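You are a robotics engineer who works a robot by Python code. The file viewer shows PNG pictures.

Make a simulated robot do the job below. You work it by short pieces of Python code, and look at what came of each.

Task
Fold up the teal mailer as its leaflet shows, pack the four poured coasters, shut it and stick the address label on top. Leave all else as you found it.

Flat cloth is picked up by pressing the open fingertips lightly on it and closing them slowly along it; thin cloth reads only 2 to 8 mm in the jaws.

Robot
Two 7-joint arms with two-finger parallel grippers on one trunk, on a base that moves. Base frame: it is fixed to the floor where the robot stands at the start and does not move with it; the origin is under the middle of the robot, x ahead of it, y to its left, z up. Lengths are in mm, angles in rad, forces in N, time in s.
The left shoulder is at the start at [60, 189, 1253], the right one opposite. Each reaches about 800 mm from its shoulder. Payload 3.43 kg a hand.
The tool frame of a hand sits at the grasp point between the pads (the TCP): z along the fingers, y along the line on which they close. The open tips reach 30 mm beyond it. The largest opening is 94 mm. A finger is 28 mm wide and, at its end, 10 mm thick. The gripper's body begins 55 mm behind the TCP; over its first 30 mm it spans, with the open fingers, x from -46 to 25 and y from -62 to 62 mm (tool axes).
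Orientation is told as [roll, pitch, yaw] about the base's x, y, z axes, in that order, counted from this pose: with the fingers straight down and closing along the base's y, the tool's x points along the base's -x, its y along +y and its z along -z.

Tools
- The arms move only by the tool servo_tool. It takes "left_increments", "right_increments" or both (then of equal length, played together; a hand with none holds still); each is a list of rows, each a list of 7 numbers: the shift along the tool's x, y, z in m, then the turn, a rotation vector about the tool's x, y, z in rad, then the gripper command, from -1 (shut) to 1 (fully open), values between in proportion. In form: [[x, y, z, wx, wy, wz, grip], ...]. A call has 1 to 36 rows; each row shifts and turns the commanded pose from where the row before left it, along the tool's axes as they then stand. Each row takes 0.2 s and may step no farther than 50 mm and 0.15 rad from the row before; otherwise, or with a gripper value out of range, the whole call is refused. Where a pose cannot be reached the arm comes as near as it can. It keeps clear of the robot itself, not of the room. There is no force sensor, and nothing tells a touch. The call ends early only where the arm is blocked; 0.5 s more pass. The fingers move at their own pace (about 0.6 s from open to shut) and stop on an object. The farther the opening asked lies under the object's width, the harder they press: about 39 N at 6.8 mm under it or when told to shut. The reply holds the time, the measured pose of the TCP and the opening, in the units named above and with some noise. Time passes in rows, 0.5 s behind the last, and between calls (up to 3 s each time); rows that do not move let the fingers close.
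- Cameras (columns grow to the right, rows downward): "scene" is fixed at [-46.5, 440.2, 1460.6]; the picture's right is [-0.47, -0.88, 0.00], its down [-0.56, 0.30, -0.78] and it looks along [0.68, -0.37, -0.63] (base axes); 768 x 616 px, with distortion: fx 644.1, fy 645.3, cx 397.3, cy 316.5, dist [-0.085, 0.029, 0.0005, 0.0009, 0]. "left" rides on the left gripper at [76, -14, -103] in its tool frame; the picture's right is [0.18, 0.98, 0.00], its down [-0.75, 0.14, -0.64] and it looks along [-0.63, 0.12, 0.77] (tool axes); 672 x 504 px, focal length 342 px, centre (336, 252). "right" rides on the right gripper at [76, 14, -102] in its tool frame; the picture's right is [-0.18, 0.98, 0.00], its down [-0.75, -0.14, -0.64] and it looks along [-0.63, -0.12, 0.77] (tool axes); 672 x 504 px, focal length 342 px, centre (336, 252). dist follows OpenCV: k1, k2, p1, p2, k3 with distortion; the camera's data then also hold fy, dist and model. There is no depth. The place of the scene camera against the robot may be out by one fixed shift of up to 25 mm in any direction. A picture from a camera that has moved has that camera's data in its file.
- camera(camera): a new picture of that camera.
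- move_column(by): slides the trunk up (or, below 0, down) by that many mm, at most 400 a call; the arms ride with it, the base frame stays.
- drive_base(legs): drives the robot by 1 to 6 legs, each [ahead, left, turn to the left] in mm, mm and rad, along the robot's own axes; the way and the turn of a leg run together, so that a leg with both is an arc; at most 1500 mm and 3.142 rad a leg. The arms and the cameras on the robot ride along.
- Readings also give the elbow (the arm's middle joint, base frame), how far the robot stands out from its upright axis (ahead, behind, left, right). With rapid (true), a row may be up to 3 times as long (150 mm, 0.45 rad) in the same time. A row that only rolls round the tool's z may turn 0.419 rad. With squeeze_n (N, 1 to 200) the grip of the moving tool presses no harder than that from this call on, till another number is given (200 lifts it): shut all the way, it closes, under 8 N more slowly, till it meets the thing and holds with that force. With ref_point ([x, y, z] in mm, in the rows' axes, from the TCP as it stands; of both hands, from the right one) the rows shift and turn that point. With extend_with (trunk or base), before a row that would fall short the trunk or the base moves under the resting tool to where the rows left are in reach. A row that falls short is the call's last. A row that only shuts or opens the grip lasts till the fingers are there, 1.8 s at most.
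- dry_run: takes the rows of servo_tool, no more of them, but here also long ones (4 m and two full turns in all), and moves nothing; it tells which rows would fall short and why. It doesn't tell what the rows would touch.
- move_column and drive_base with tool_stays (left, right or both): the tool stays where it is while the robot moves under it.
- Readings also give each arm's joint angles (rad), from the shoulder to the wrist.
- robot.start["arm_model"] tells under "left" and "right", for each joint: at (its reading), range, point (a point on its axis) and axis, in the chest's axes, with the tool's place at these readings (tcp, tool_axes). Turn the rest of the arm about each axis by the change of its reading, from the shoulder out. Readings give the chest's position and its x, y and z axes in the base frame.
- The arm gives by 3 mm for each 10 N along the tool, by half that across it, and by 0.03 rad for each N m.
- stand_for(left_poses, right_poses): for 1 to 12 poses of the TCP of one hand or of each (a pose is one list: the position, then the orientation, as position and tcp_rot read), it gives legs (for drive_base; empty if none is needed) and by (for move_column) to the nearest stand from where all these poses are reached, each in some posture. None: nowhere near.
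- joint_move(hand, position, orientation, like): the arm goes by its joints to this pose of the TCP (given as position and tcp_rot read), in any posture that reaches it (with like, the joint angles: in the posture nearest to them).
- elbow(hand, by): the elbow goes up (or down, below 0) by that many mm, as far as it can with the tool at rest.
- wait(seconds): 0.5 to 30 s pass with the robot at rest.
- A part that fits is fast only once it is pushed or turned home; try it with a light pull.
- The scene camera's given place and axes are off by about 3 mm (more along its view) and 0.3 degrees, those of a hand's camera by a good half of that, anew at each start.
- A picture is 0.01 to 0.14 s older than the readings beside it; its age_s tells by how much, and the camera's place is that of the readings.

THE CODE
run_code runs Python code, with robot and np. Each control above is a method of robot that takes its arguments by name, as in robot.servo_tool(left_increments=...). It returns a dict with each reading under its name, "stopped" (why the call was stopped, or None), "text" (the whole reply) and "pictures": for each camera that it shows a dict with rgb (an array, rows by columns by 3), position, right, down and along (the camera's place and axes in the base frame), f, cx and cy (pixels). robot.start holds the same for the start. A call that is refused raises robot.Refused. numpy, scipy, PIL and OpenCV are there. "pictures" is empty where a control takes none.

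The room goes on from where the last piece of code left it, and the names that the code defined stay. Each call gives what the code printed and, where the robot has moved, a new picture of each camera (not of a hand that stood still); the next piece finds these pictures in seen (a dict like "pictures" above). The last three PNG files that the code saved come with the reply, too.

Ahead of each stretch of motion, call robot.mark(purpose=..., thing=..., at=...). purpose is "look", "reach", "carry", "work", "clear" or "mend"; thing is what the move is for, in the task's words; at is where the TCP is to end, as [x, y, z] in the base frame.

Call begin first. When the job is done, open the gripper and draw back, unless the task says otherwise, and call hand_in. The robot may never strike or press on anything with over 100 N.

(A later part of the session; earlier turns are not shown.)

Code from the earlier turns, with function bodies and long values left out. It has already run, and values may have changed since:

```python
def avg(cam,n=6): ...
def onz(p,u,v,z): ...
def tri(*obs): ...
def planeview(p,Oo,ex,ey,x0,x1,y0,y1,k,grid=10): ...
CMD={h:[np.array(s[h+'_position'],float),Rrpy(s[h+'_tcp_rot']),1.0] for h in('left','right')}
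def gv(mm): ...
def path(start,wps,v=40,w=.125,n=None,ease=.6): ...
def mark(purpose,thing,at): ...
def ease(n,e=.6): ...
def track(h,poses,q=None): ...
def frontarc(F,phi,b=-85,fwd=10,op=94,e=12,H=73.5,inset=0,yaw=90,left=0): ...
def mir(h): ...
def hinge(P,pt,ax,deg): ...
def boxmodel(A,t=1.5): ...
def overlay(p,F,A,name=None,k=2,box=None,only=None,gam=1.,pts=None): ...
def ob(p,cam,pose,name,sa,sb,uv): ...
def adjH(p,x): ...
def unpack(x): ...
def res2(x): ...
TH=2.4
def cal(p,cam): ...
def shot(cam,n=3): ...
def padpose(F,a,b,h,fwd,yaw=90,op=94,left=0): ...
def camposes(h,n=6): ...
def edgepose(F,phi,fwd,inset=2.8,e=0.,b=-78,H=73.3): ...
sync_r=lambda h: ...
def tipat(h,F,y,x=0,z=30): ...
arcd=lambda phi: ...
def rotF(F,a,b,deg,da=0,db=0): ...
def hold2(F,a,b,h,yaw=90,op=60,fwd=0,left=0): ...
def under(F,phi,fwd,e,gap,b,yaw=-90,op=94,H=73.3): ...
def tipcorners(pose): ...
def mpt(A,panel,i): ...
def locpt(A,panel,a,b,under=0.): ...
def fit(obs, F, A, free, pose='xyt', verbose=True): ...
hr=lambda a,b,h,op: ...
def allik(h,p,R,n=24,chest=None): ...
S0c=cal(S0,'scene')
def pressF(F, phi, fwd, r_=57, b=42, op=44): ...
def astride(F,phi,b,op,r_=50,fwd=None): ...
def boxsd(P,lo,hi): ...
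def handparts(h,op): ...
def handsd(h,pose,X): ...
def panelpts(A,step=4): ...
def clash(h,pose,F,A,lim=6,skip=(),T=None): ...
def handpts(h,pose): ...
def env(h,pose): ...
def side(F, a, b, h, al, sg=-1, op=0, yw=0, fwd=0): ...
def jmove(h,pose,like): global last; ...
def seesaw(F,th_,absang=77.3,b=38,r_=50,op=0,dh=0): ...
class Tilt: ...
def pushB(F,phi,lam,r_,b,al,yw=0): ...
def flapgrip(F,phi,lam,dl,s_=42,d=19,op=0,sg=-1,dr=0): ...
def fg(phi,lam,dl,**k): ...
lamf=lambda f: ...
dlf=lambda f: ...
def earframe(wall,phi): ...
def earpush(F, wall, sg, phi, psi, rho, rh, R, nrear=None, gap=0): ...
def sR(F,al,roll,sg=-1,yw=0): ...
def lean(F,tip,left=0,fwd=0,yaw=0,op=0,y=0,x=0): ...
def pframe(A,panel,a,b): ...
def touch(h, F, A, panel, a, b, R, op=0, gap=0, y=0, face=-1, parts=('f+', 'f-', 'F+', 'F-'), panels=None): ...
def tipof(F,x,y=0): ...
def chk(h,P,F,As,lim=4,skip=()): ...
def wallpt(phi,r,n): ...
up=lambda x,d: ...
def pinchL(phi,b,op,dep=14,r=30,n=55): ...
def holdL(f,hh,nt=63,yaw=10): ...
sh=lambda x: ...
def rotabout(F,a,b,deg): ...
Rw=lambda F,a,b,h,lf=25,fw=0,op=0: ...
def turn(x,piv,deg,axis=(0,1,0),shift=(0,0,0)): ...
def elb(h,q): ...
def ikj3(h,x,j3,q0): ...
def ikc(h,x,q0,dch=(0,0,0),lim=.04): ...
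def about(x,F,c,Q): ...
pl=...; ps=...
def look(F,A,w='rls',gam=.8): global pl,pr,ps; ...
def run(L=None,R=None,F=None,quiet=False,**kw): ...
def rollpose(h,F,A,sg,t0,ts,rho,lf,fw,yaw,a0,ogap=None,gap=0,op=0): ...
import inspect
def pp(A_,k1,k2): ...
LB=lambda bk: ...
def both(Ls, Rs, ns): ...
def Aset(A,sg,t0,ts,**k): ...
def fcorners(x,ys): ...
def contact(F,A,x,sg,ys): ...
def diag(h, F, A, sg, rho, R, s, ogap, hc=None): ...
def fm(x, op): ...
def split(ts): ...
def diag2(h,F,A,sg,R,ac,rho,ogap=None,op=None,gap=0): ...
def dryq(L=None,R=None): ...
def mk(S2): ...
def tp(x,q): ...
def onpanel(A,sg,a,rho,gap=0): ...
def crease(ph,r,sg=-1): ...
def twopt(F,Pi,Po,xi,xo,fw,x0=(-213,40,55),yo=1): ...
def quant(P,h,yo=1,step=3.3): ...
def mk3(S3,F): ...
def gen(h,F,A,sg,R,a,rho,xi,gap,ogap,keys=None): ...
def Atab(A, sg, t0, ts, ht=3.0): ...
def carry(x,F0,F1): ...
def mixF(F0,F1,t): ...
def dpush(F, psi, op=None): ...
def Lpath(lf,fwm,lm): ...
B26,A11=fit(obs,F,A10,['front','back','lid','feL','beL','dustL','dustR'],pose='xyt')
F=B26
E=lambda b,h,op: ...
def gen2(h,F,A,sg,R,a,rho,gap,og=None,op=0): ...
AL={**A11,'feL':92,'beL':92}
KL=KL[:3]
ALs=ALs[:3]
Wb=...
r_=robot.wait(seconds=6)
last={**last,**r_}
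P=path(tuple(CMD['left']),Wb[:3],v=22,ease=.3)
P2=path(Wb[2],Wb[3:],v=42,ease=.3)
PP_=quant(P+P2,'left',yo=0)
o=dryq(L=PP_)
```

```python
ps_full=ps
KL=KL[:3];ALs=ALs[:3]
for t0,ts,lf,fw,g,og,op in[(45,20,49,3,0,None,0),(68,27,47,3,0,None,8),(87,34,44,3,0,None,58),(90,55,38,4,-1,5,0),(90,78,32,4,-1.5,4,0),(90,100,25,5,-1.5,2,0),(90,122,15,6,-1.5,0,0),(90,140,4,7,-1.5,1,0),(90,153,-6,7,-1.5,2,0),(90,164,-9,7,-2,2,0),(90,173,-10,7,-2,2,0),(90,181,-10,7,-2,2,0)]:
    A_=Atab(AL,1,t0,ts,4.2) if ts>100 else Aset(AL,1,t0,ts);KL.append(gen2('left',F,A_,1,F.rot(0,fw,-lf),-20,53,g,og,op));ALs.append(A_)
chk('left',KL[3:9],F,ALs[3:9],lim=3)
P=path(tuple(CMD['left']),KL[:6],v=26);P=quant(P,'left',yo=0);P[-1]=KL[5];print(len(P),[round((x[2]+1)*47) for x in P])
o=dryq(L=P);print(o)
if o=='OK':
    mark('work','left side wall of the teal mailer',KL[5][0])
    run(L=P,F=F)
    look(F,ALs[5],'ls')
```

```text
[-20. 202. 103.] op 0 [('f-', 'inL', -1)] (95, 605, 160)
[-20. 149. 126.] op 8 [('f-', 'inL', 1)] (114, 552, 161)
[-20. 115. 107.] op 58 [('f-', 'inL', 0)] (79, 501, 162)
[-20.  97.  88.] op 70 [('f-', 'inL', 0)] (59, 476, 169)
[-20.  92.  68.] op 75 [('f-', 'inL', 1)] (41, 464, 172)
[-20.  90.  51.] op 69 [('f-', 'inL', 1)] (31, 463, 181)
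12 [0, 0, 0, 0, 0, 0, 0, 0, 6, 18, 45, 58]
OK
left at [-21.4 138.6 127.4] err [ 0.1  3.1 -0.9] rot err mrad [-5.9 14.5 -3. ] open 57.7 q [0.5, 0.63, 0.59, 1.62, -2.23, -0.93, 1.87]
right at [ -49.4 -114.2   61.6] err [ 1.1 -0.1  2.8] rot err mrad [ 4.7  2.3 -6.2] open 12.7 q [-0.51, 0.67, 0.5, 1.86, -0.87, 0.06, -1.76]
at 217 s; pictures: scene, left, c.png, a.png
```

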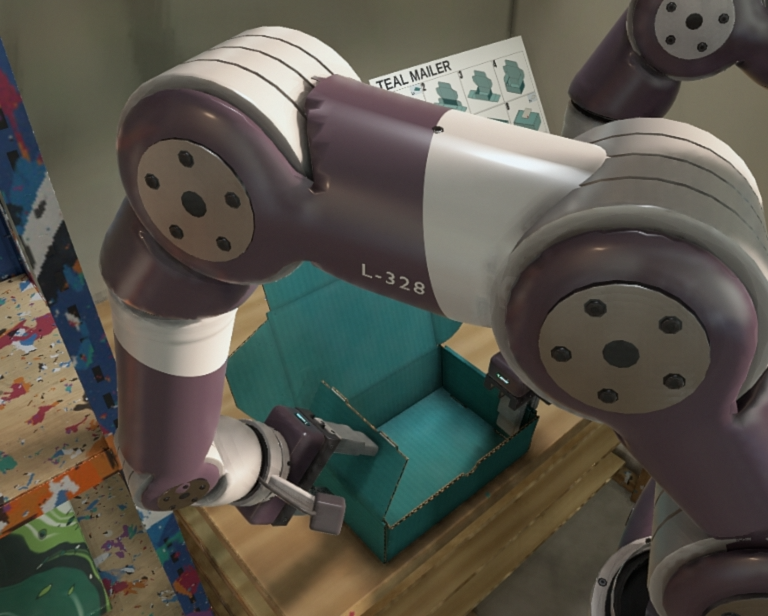

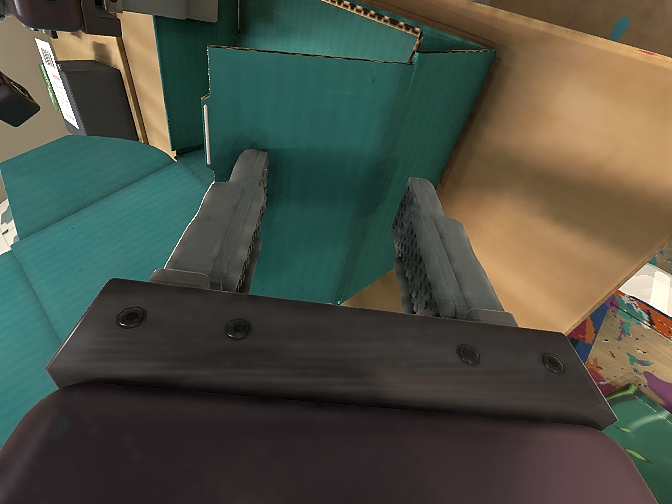

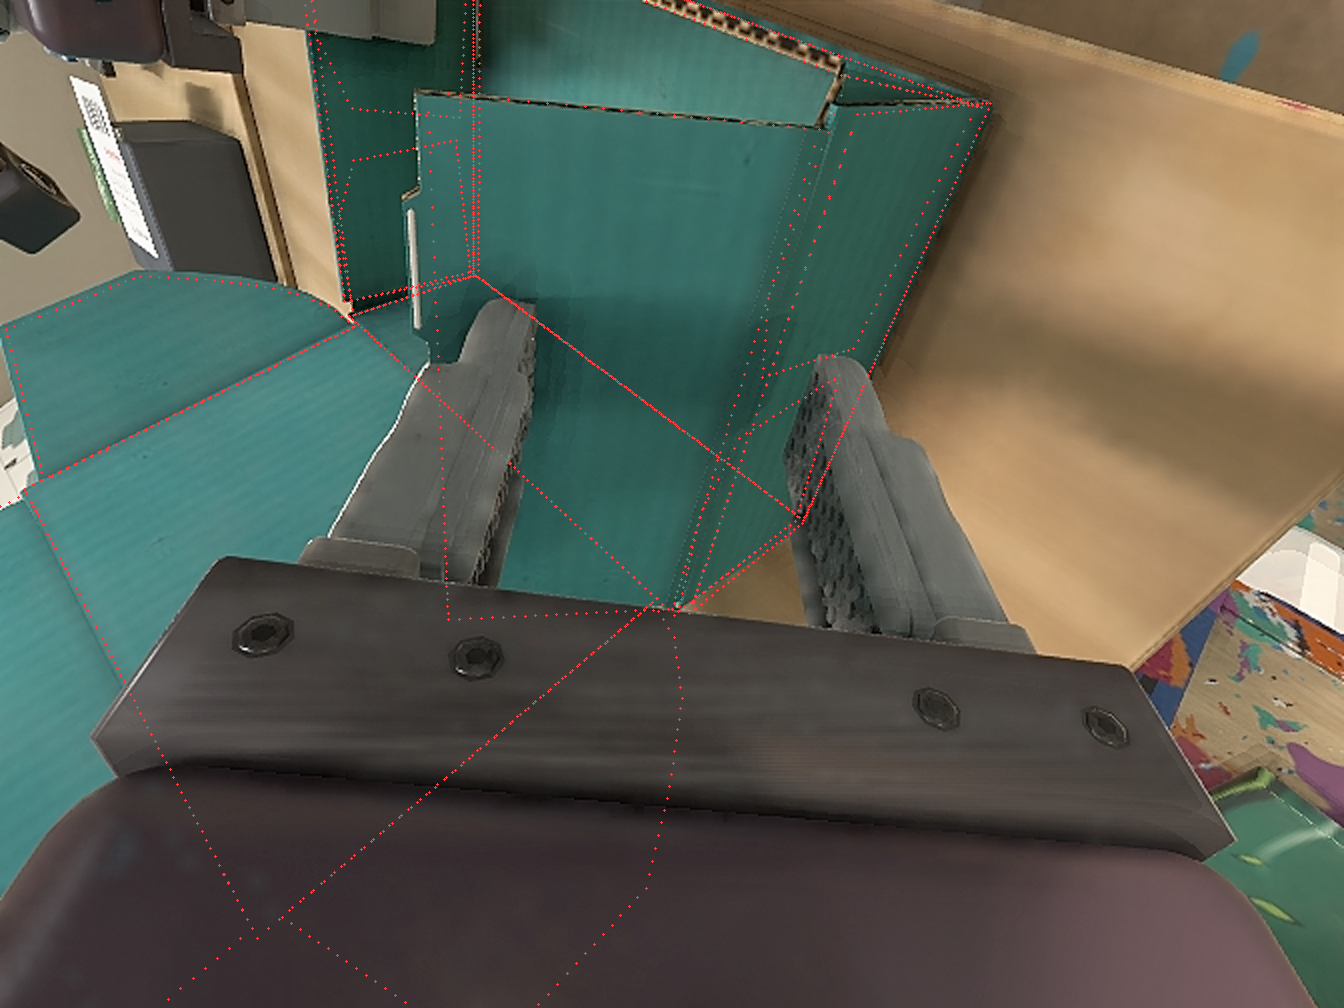

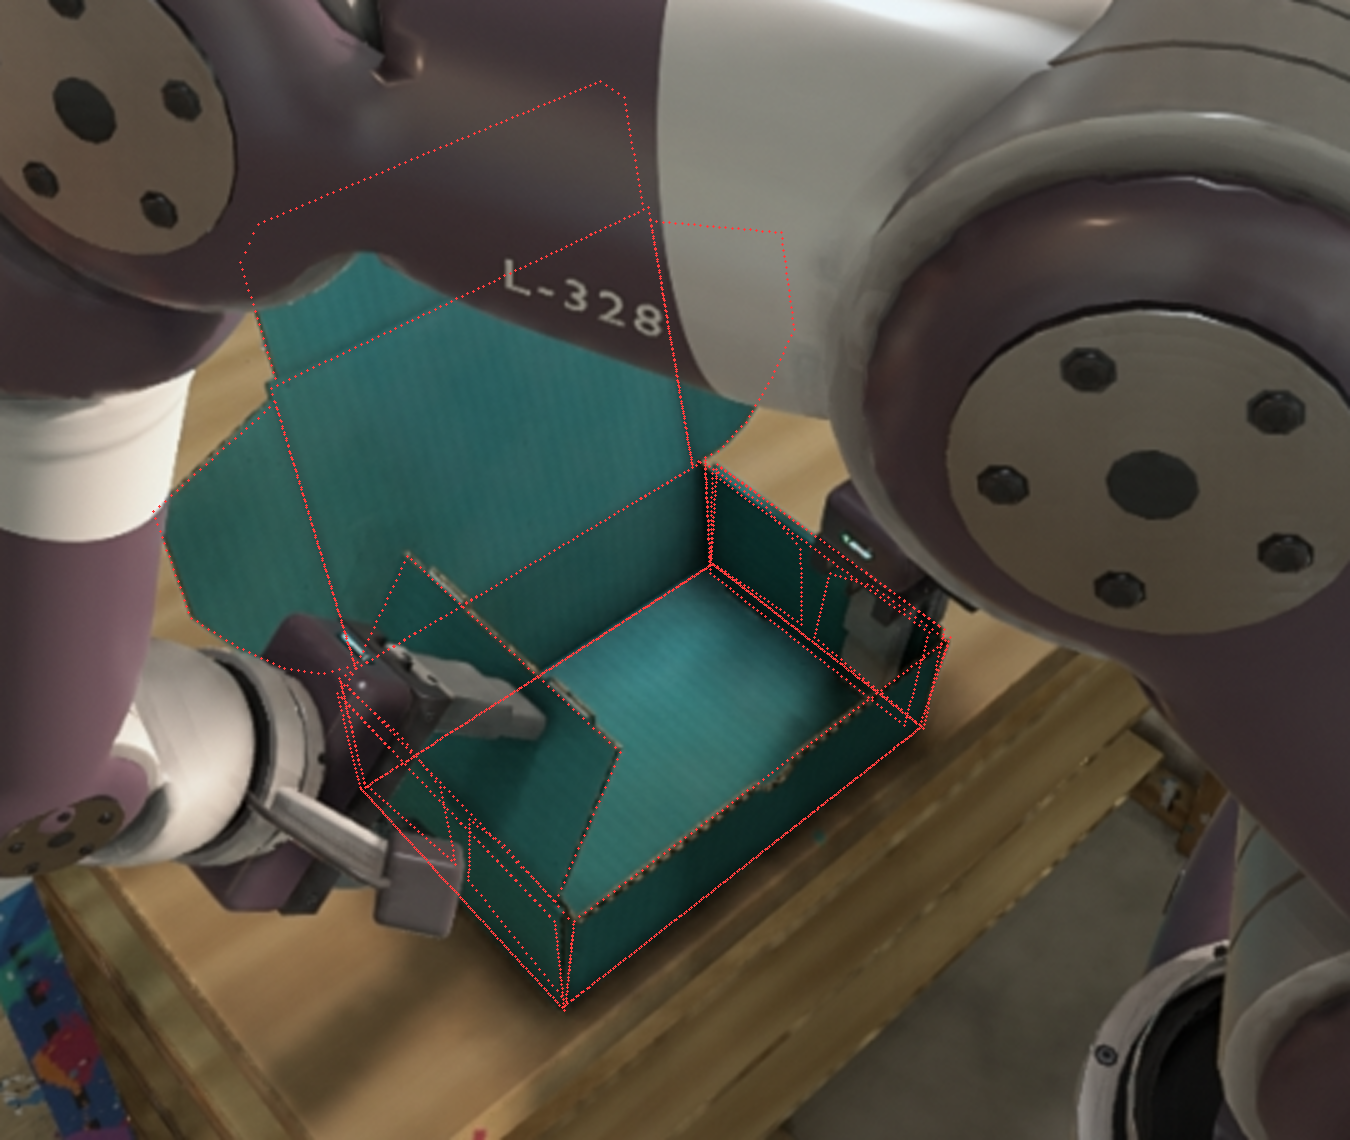

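```python
P=path(tuple(CMD['left']),KL[6:12],v=13,w=.07);P=quant(P,'left',yo=0);P[-1]=(KL[11][0],KL[11][1],P[-1][2]);print(len(P),[round((x[2]+1)*47) for x in P])
o=dryq(L=P);print(o)
if o=='OK':
    mark('work','left side wall of the teal mailer',KL[11][0])
    run(L=P,F=F)
    look(F,ALs[11],'ls')
```

```text
15 [58, 65, 70, 73, 73, 70, 65, 59, 54, 50, 46, 42, 42, 42, 38]
OK
left at [-24.  104.6  58.1] err [-0.5  0.8 -0.4] rot err mrad [-10.2  11.7  -7.8] open 36.9 q [-0.07, 0.6, 0.61, 1.86, -1.84, 0.1, 1.89]
right at [ -49.5 -114.7   61.6] err [ 1.  -0.6  2.8] rot err mrad [ 2.7  2.3 -8.3] open 12.7 q [-0.51, 0.67, 0.48, 1.88, -0.86, 0.06, -1.77]
at 221 s; pictures: scene, left, c.png, a.png
```

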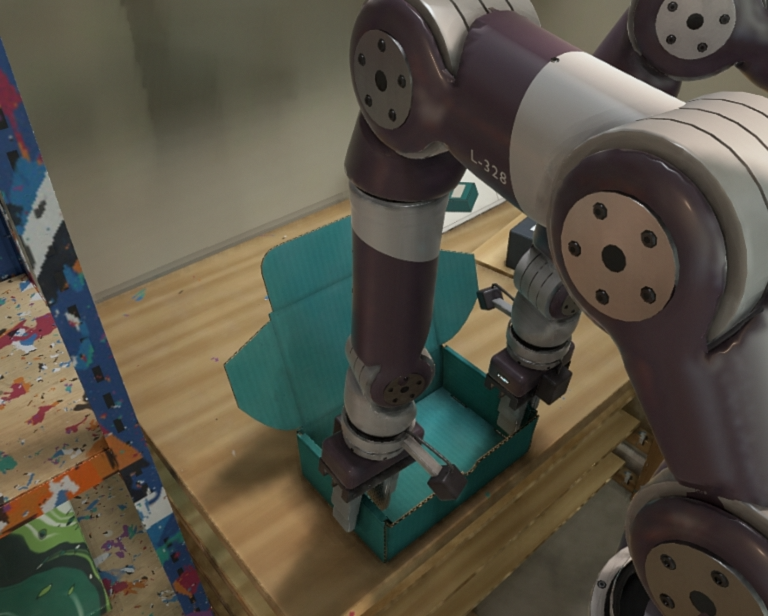

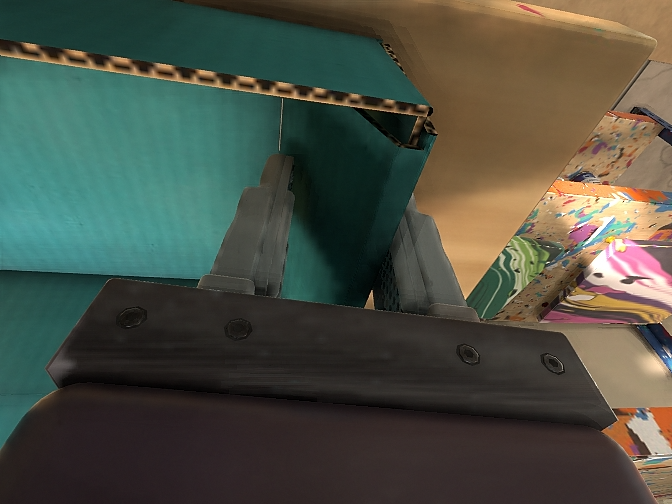

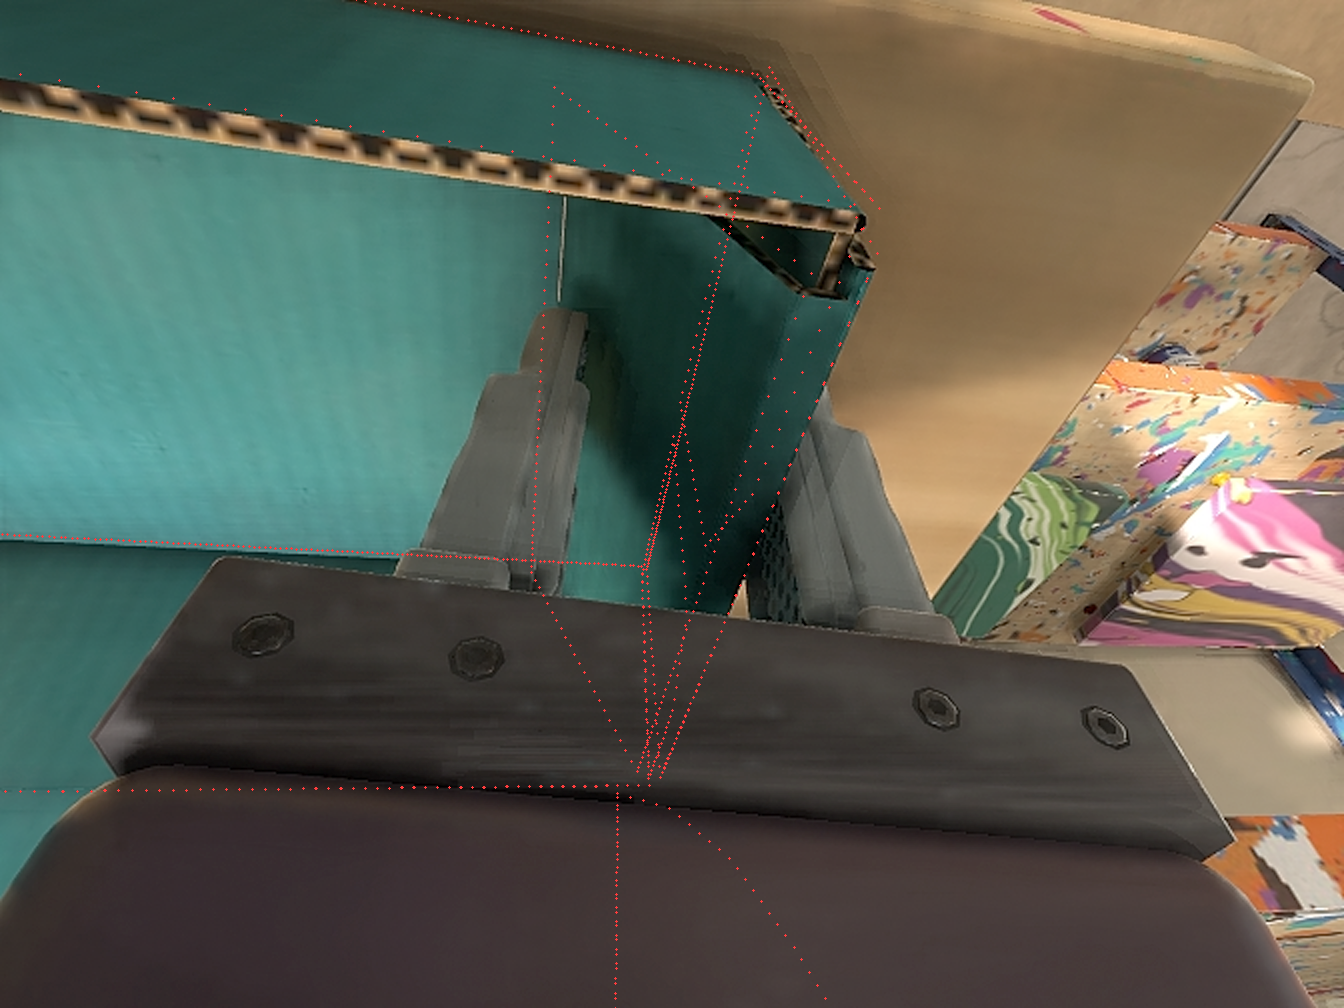

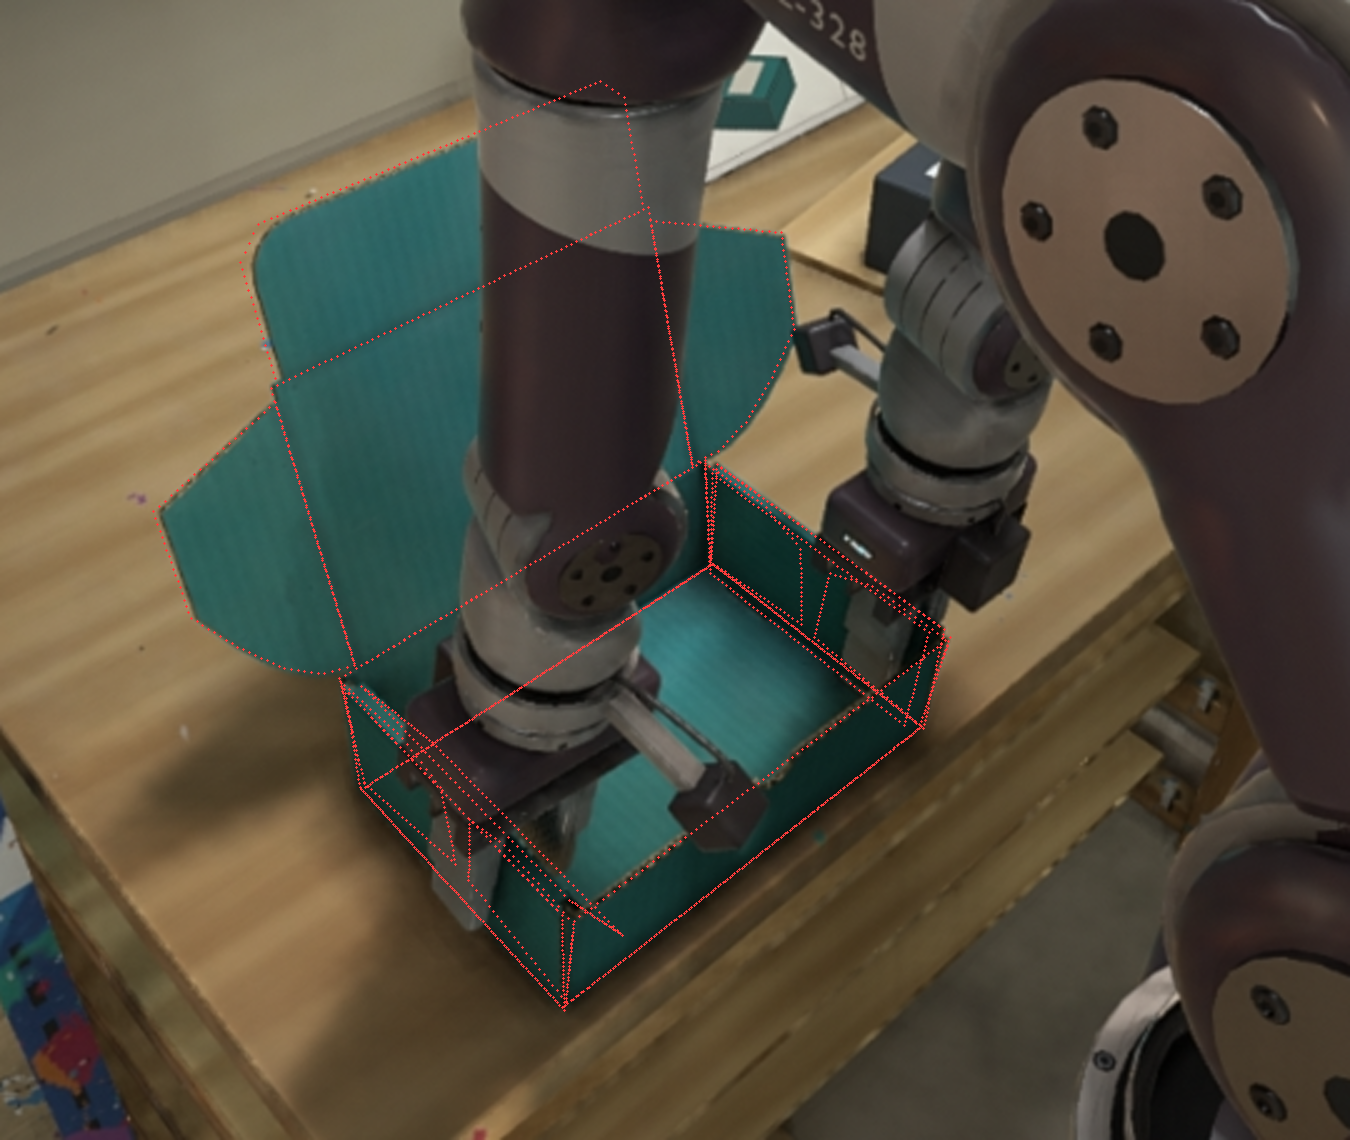

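```python
G1=lean(F,(-20,112,28),9,7,0,op=31);G2=lean(F,(-20,116.5,28.5),10,7,0,op=23);G3=lean(F,(-20,120,28.5),10,7,0,op=9)
P=path(tuple(CMD['left']),[G1,G2,G3],n=6);P=quant(P,'left',yo=0)+[G3];print([round((x[2]+1)*47) for x in P],dryq(L=P))
mark('work','left side wall of the teal mailer',G3[0])
run(L=P,F=F,squeeze_n=40)
AB=Aset(AL,1,90,180)
look(F,AB,'l');overlay(ps,F,None,'a.png',k=6,box=(280,400,480,580),gam=.6)
```

```text
[38, 35, 35, 29, 18, 9, 9] OK
left at [-24.3 114.5  59.1] err [-0.6 -0.4  1.3] rot err mrad [-42.4   9.1  -2. ] open 16.1 q [-0.06, 0.61, 0.59, 1.88, -1.83, 0.14, 1.88]
right at [ -50.5 -115.5   59.7] err [-0.  -1.4  0.9] rot err mrad [ 2.7  2.3 -6.3] open 12.7 q [-0.51, 0.67, 0.48, 1.88, -0.86, 0.06, -1.77]
at 223 s; pictures: scene, left, c.png, a.png
```

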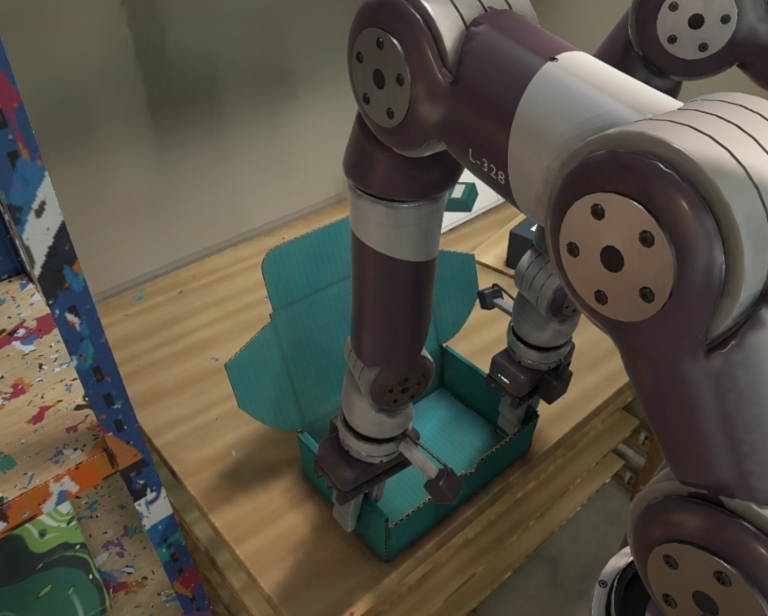

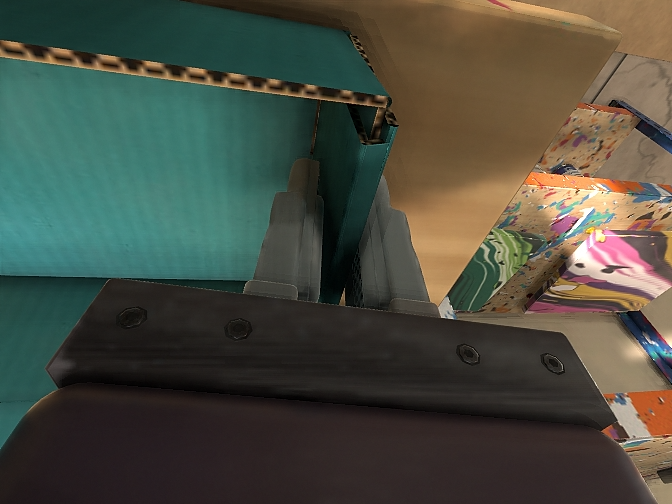

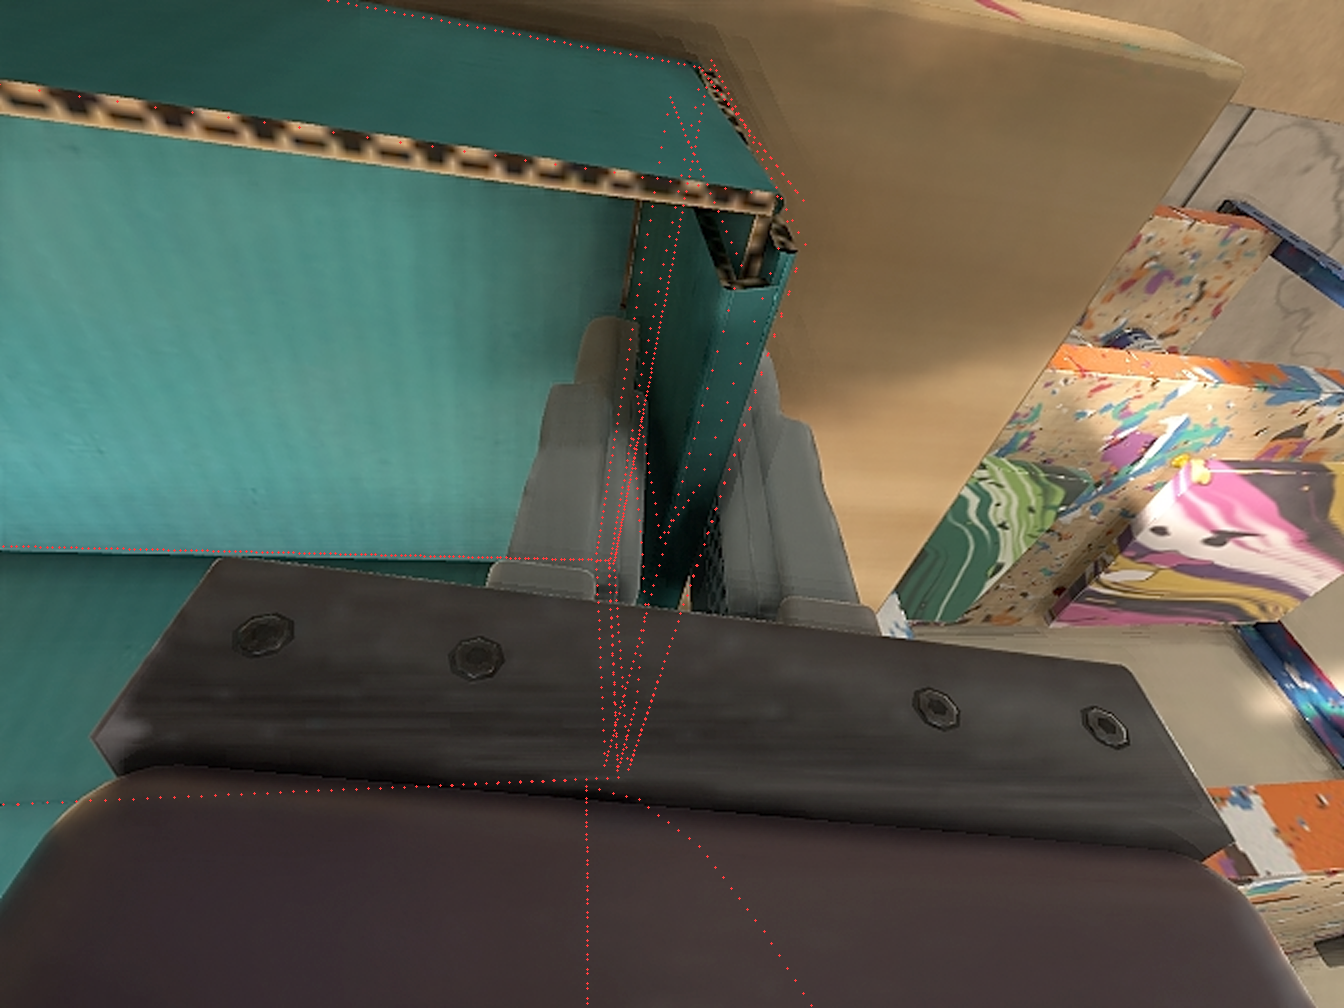

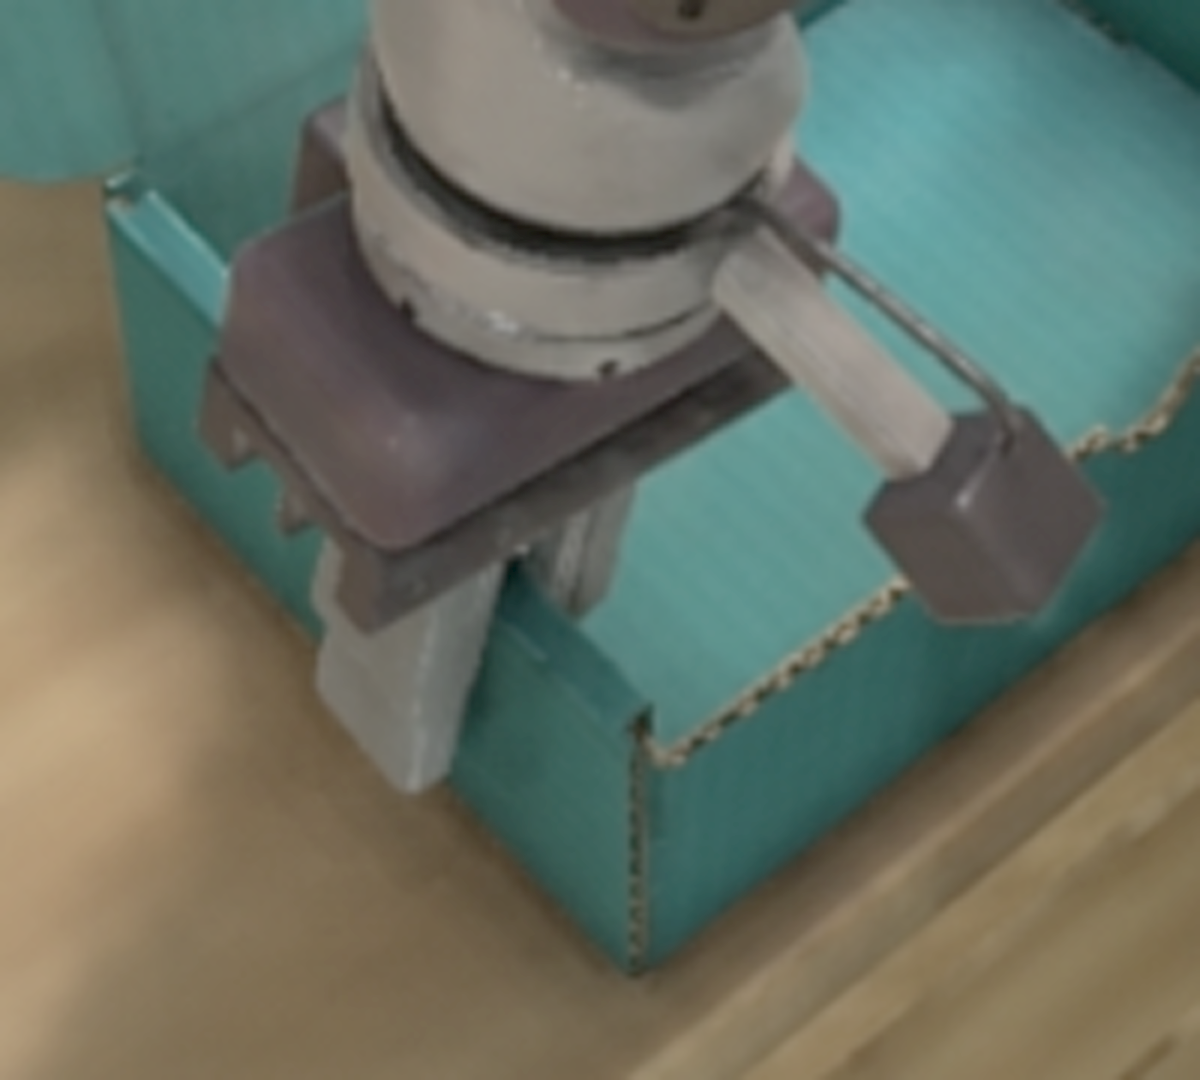

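```python
G3b=(G3[0],G3[1],gv(6));G4=lean(F,(-20,118.5,19),8,7,0,op=6)
mark('work','tabs of the left side wall',G4[0])
run(L=[G3b]+path(G3b,[G4],n=4)+[G4],F=F,squeeze_n=16)
pl1=shot('left')
G5=lean(F,(-20,117,28),7,7,0,op=20);G6=lean(F,(-20,113.5,32),3,7,0,op=32)
run(L=[(G5[0]-[0,0,4],G5[1],G4[2]),G5]+path(G5,[G6],n=3),F=F)
look(F,AB,'s');overlay(pl1,None,None,'b.png',k=6,box=(270,10,430,200),gam=.6);overlay(pl,None,None,'c.png',k=6,box=(270,10,430,200),gam=.6)
```

```text
left at [-23.4 115.1  54.5] err [0.3 0.7 6. ] rot err mrad [-23.4   7.4  -2.1] open 16.2 q [-0.05, 0.59, 0.63, 1.85, -1.86, 0.13, 1.89]
right at [ -51.2 -114.9   60.1] err [-0.7 -0.8  1.3] rot err mrad [ 2.8 -2.7 -9.3] open 12.7 q [-0.51, 0.66, 0.49, 1.87, -0.87, 0.06, -1.76]
left at [-23.  111.7  59.3] err [ 0.6 -0.2 -2.4] rot err mrad [-3.6 11.  -2.4] open 32.1 q [-0.01, 0.55, 0.67, 1.83, -1.87, 0.05, 1.87]
right at [ -48.  -115.3   59.7] err [ 2.5 -1.2  0.9] rot err mrad [ 2.8 -2.7 -9.3] open 12.6 q [-0.51, 0.66, 0.49, 1.87, -0.87, 0.06, -1.76]
at 226 s; pictures: scene, left, a.png, b.png, c.png
```

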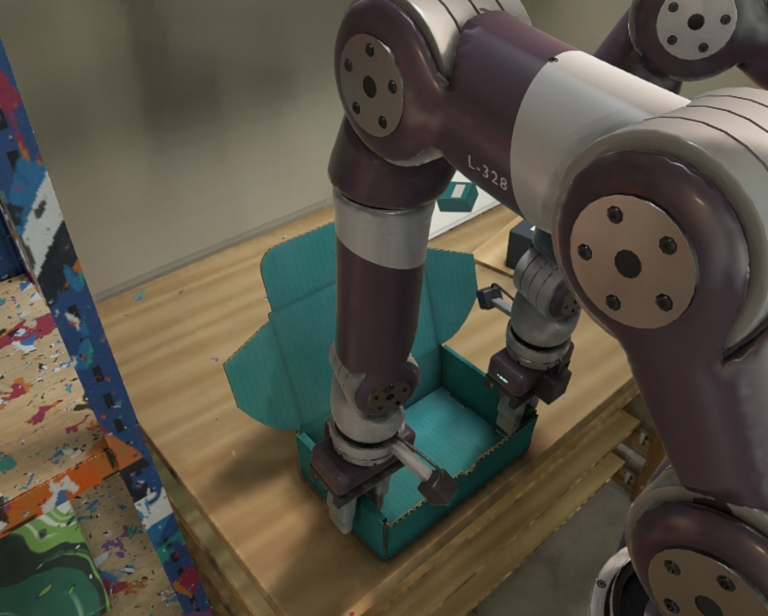

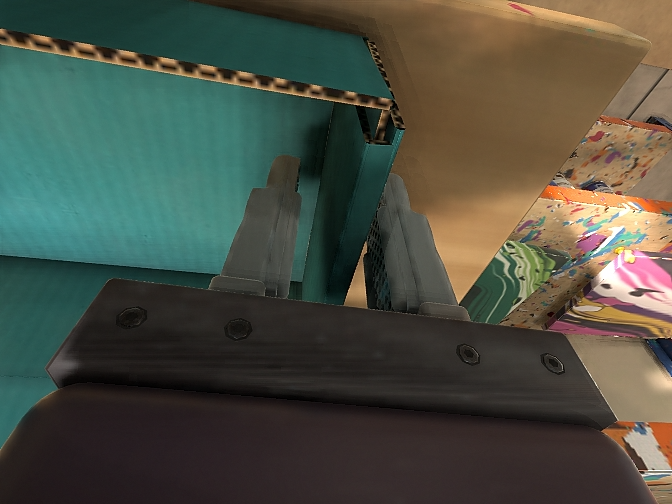

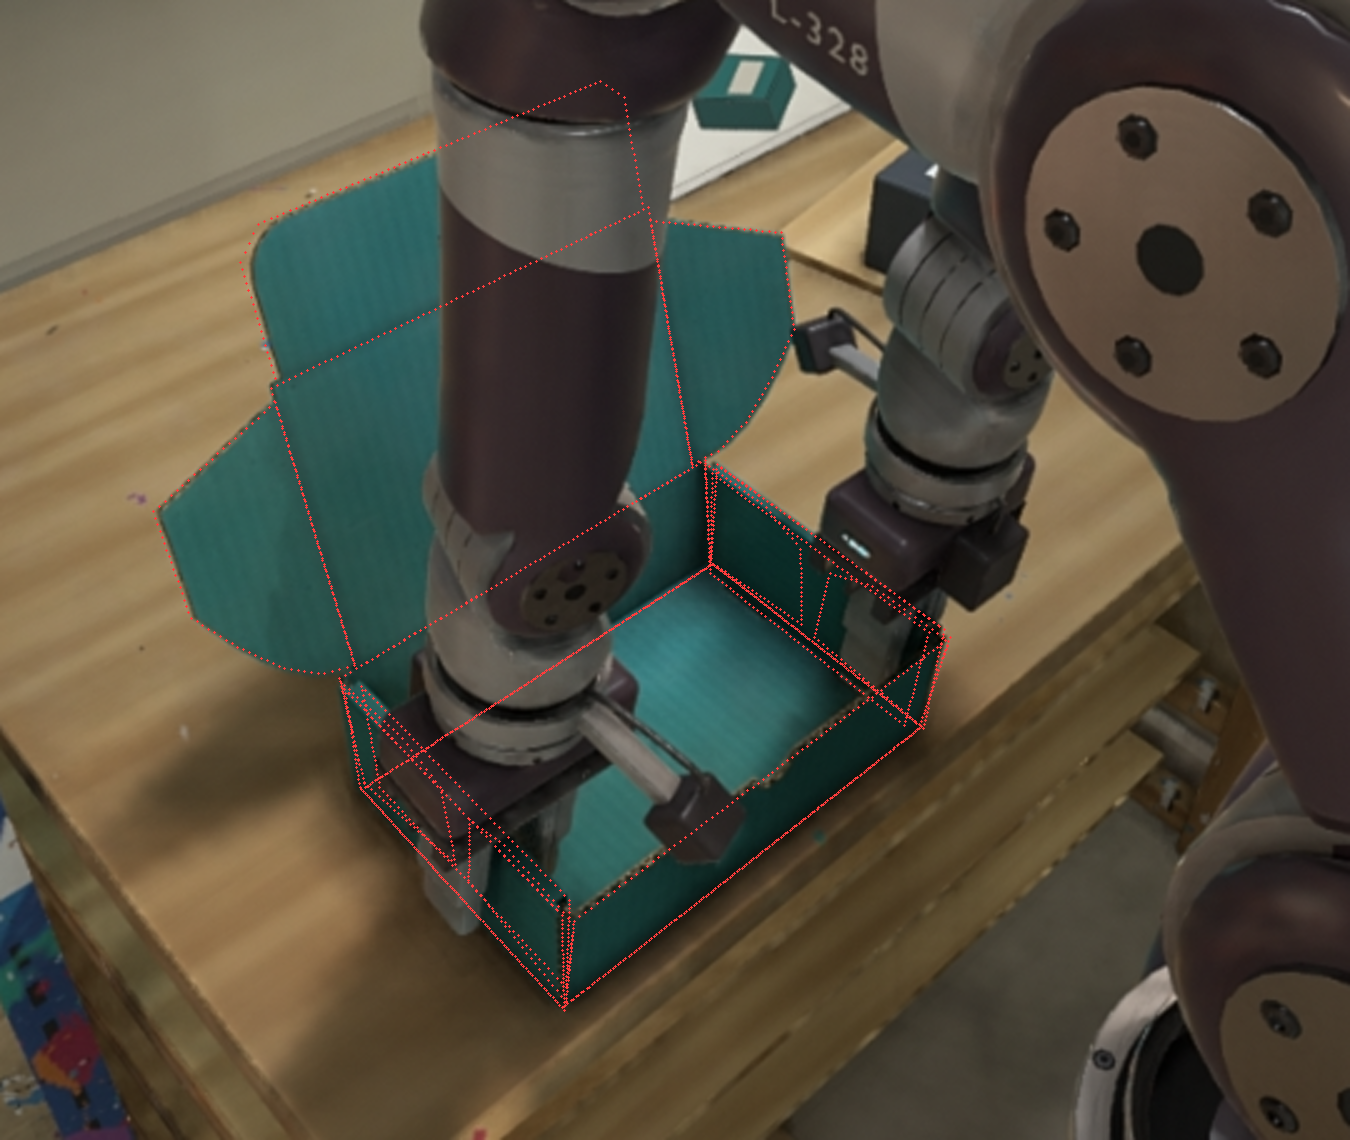

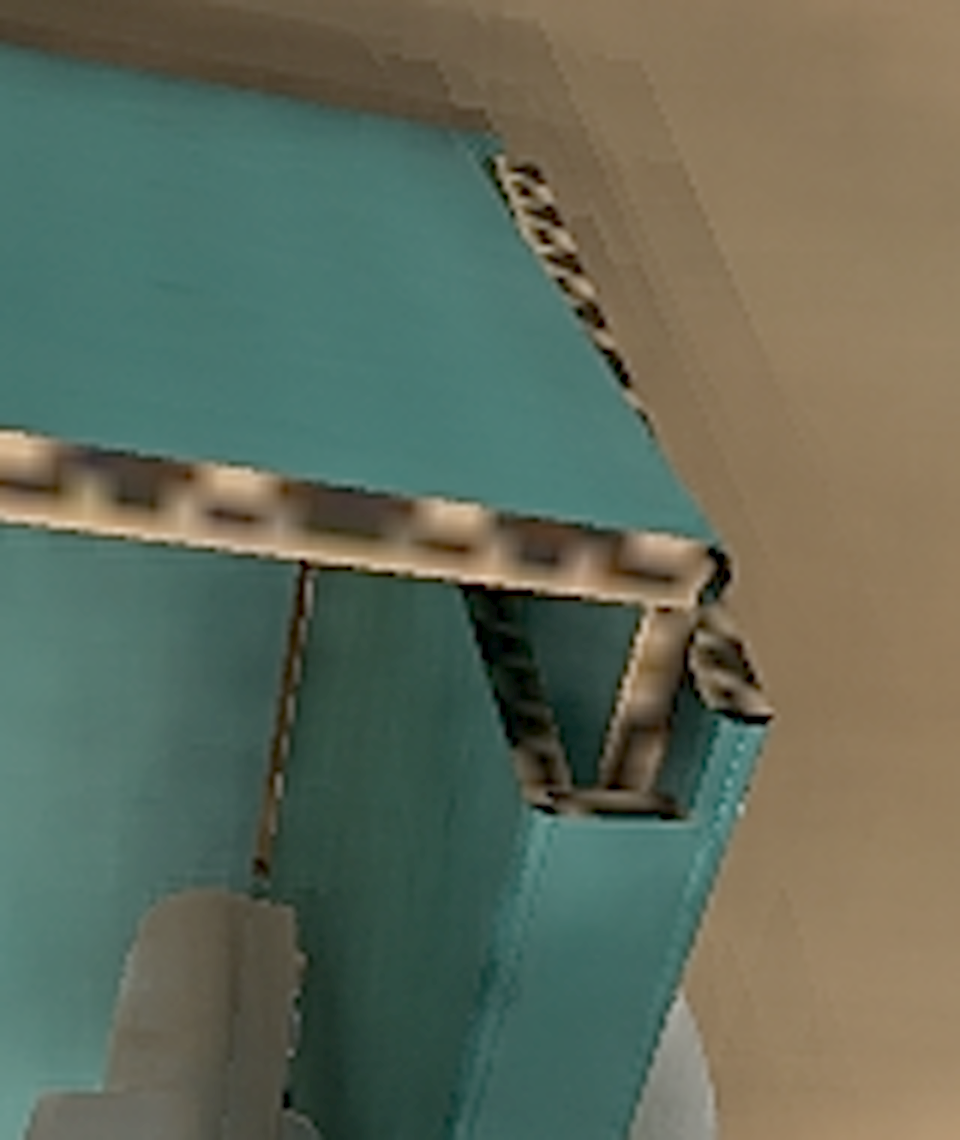

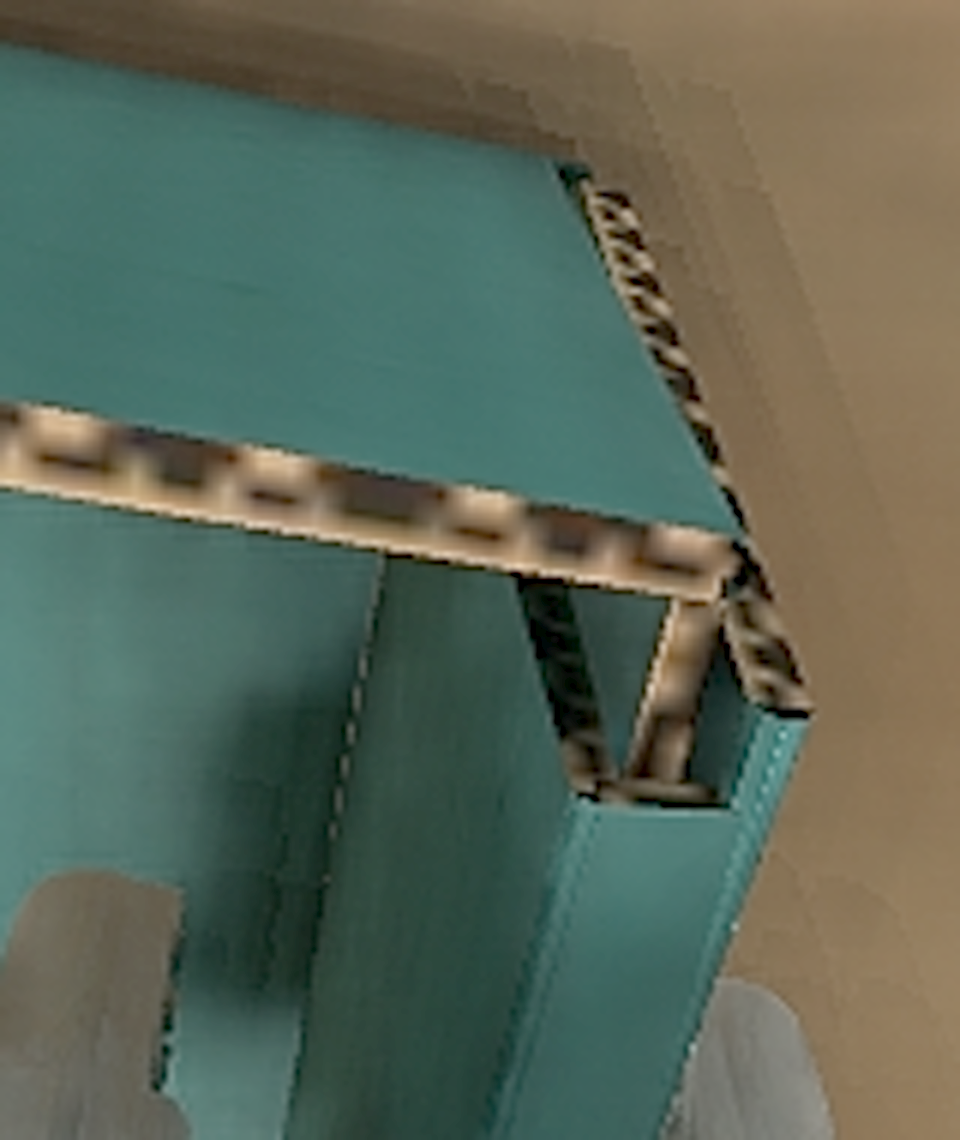

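```python
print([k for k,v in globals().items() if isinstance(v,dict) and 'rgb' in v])
overlay(S0c,None,None,'a.png',k=6,box=(540,150,768,340),gam=.8)
overlay(ps_full,None,None,'b.png',k=6,box=(360,25,570,250),gam=.9)
overlay(ps_full,None,None,'c.png',k=10,box=(600,170,740,290),gam=.8)
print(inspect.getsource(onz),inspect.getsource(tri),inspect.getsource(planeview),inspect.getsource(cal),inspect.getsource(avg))
```

```text
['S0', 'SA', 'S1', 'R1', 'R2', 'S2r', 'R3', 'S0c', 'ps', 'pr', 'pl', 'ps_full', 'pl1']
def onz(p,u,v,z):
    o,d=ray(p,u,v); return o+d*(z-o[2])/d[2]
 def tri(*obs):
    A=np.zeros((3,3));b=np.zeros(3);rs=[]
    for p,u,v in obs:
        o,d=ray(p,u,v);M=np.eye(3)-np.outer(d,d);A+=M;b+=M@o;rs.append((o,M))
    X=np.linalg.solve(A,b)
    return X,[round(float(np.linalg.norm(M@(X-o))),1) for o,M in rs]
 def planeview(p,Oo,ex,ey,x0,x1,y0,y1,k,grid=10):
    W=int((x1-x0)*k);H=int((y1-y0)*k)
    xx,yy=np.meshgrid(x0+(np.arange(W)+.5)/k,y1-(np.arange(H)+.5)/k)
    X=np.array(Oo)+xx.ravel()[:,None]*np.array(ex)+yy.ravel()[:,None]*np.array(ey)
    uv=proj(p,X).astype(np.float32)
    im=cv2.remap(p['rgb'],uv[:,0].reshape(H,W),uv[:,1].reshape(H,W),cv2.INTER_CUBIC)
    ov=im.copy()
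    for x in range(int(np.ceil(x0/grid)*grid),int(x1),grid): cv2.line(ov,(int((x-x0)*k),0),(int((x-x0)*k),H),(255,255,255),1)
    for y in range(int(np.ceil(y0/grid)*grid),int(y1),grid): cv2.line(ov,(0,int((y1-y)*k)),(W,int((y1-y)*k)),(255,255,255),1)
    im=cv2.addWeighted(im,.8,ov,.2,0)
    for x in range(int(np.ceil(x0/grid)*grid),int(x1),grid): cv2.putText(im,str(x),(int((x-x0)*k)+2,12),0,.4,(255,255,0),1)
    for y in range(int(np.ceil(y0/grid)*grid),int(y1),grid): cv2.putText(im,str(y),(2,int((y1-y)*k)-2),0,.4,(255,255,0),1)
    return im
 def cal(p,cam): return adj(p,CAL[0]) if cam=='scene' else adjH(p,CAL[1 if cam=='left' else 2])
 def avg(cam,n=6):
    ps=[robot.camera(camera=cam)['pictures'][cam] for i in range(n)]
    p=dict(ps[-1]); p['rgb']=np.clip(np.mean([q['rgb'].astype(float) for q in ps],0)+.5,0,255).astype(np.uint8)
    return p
at 226 s; pictures: a.png, b.png, c.png
```

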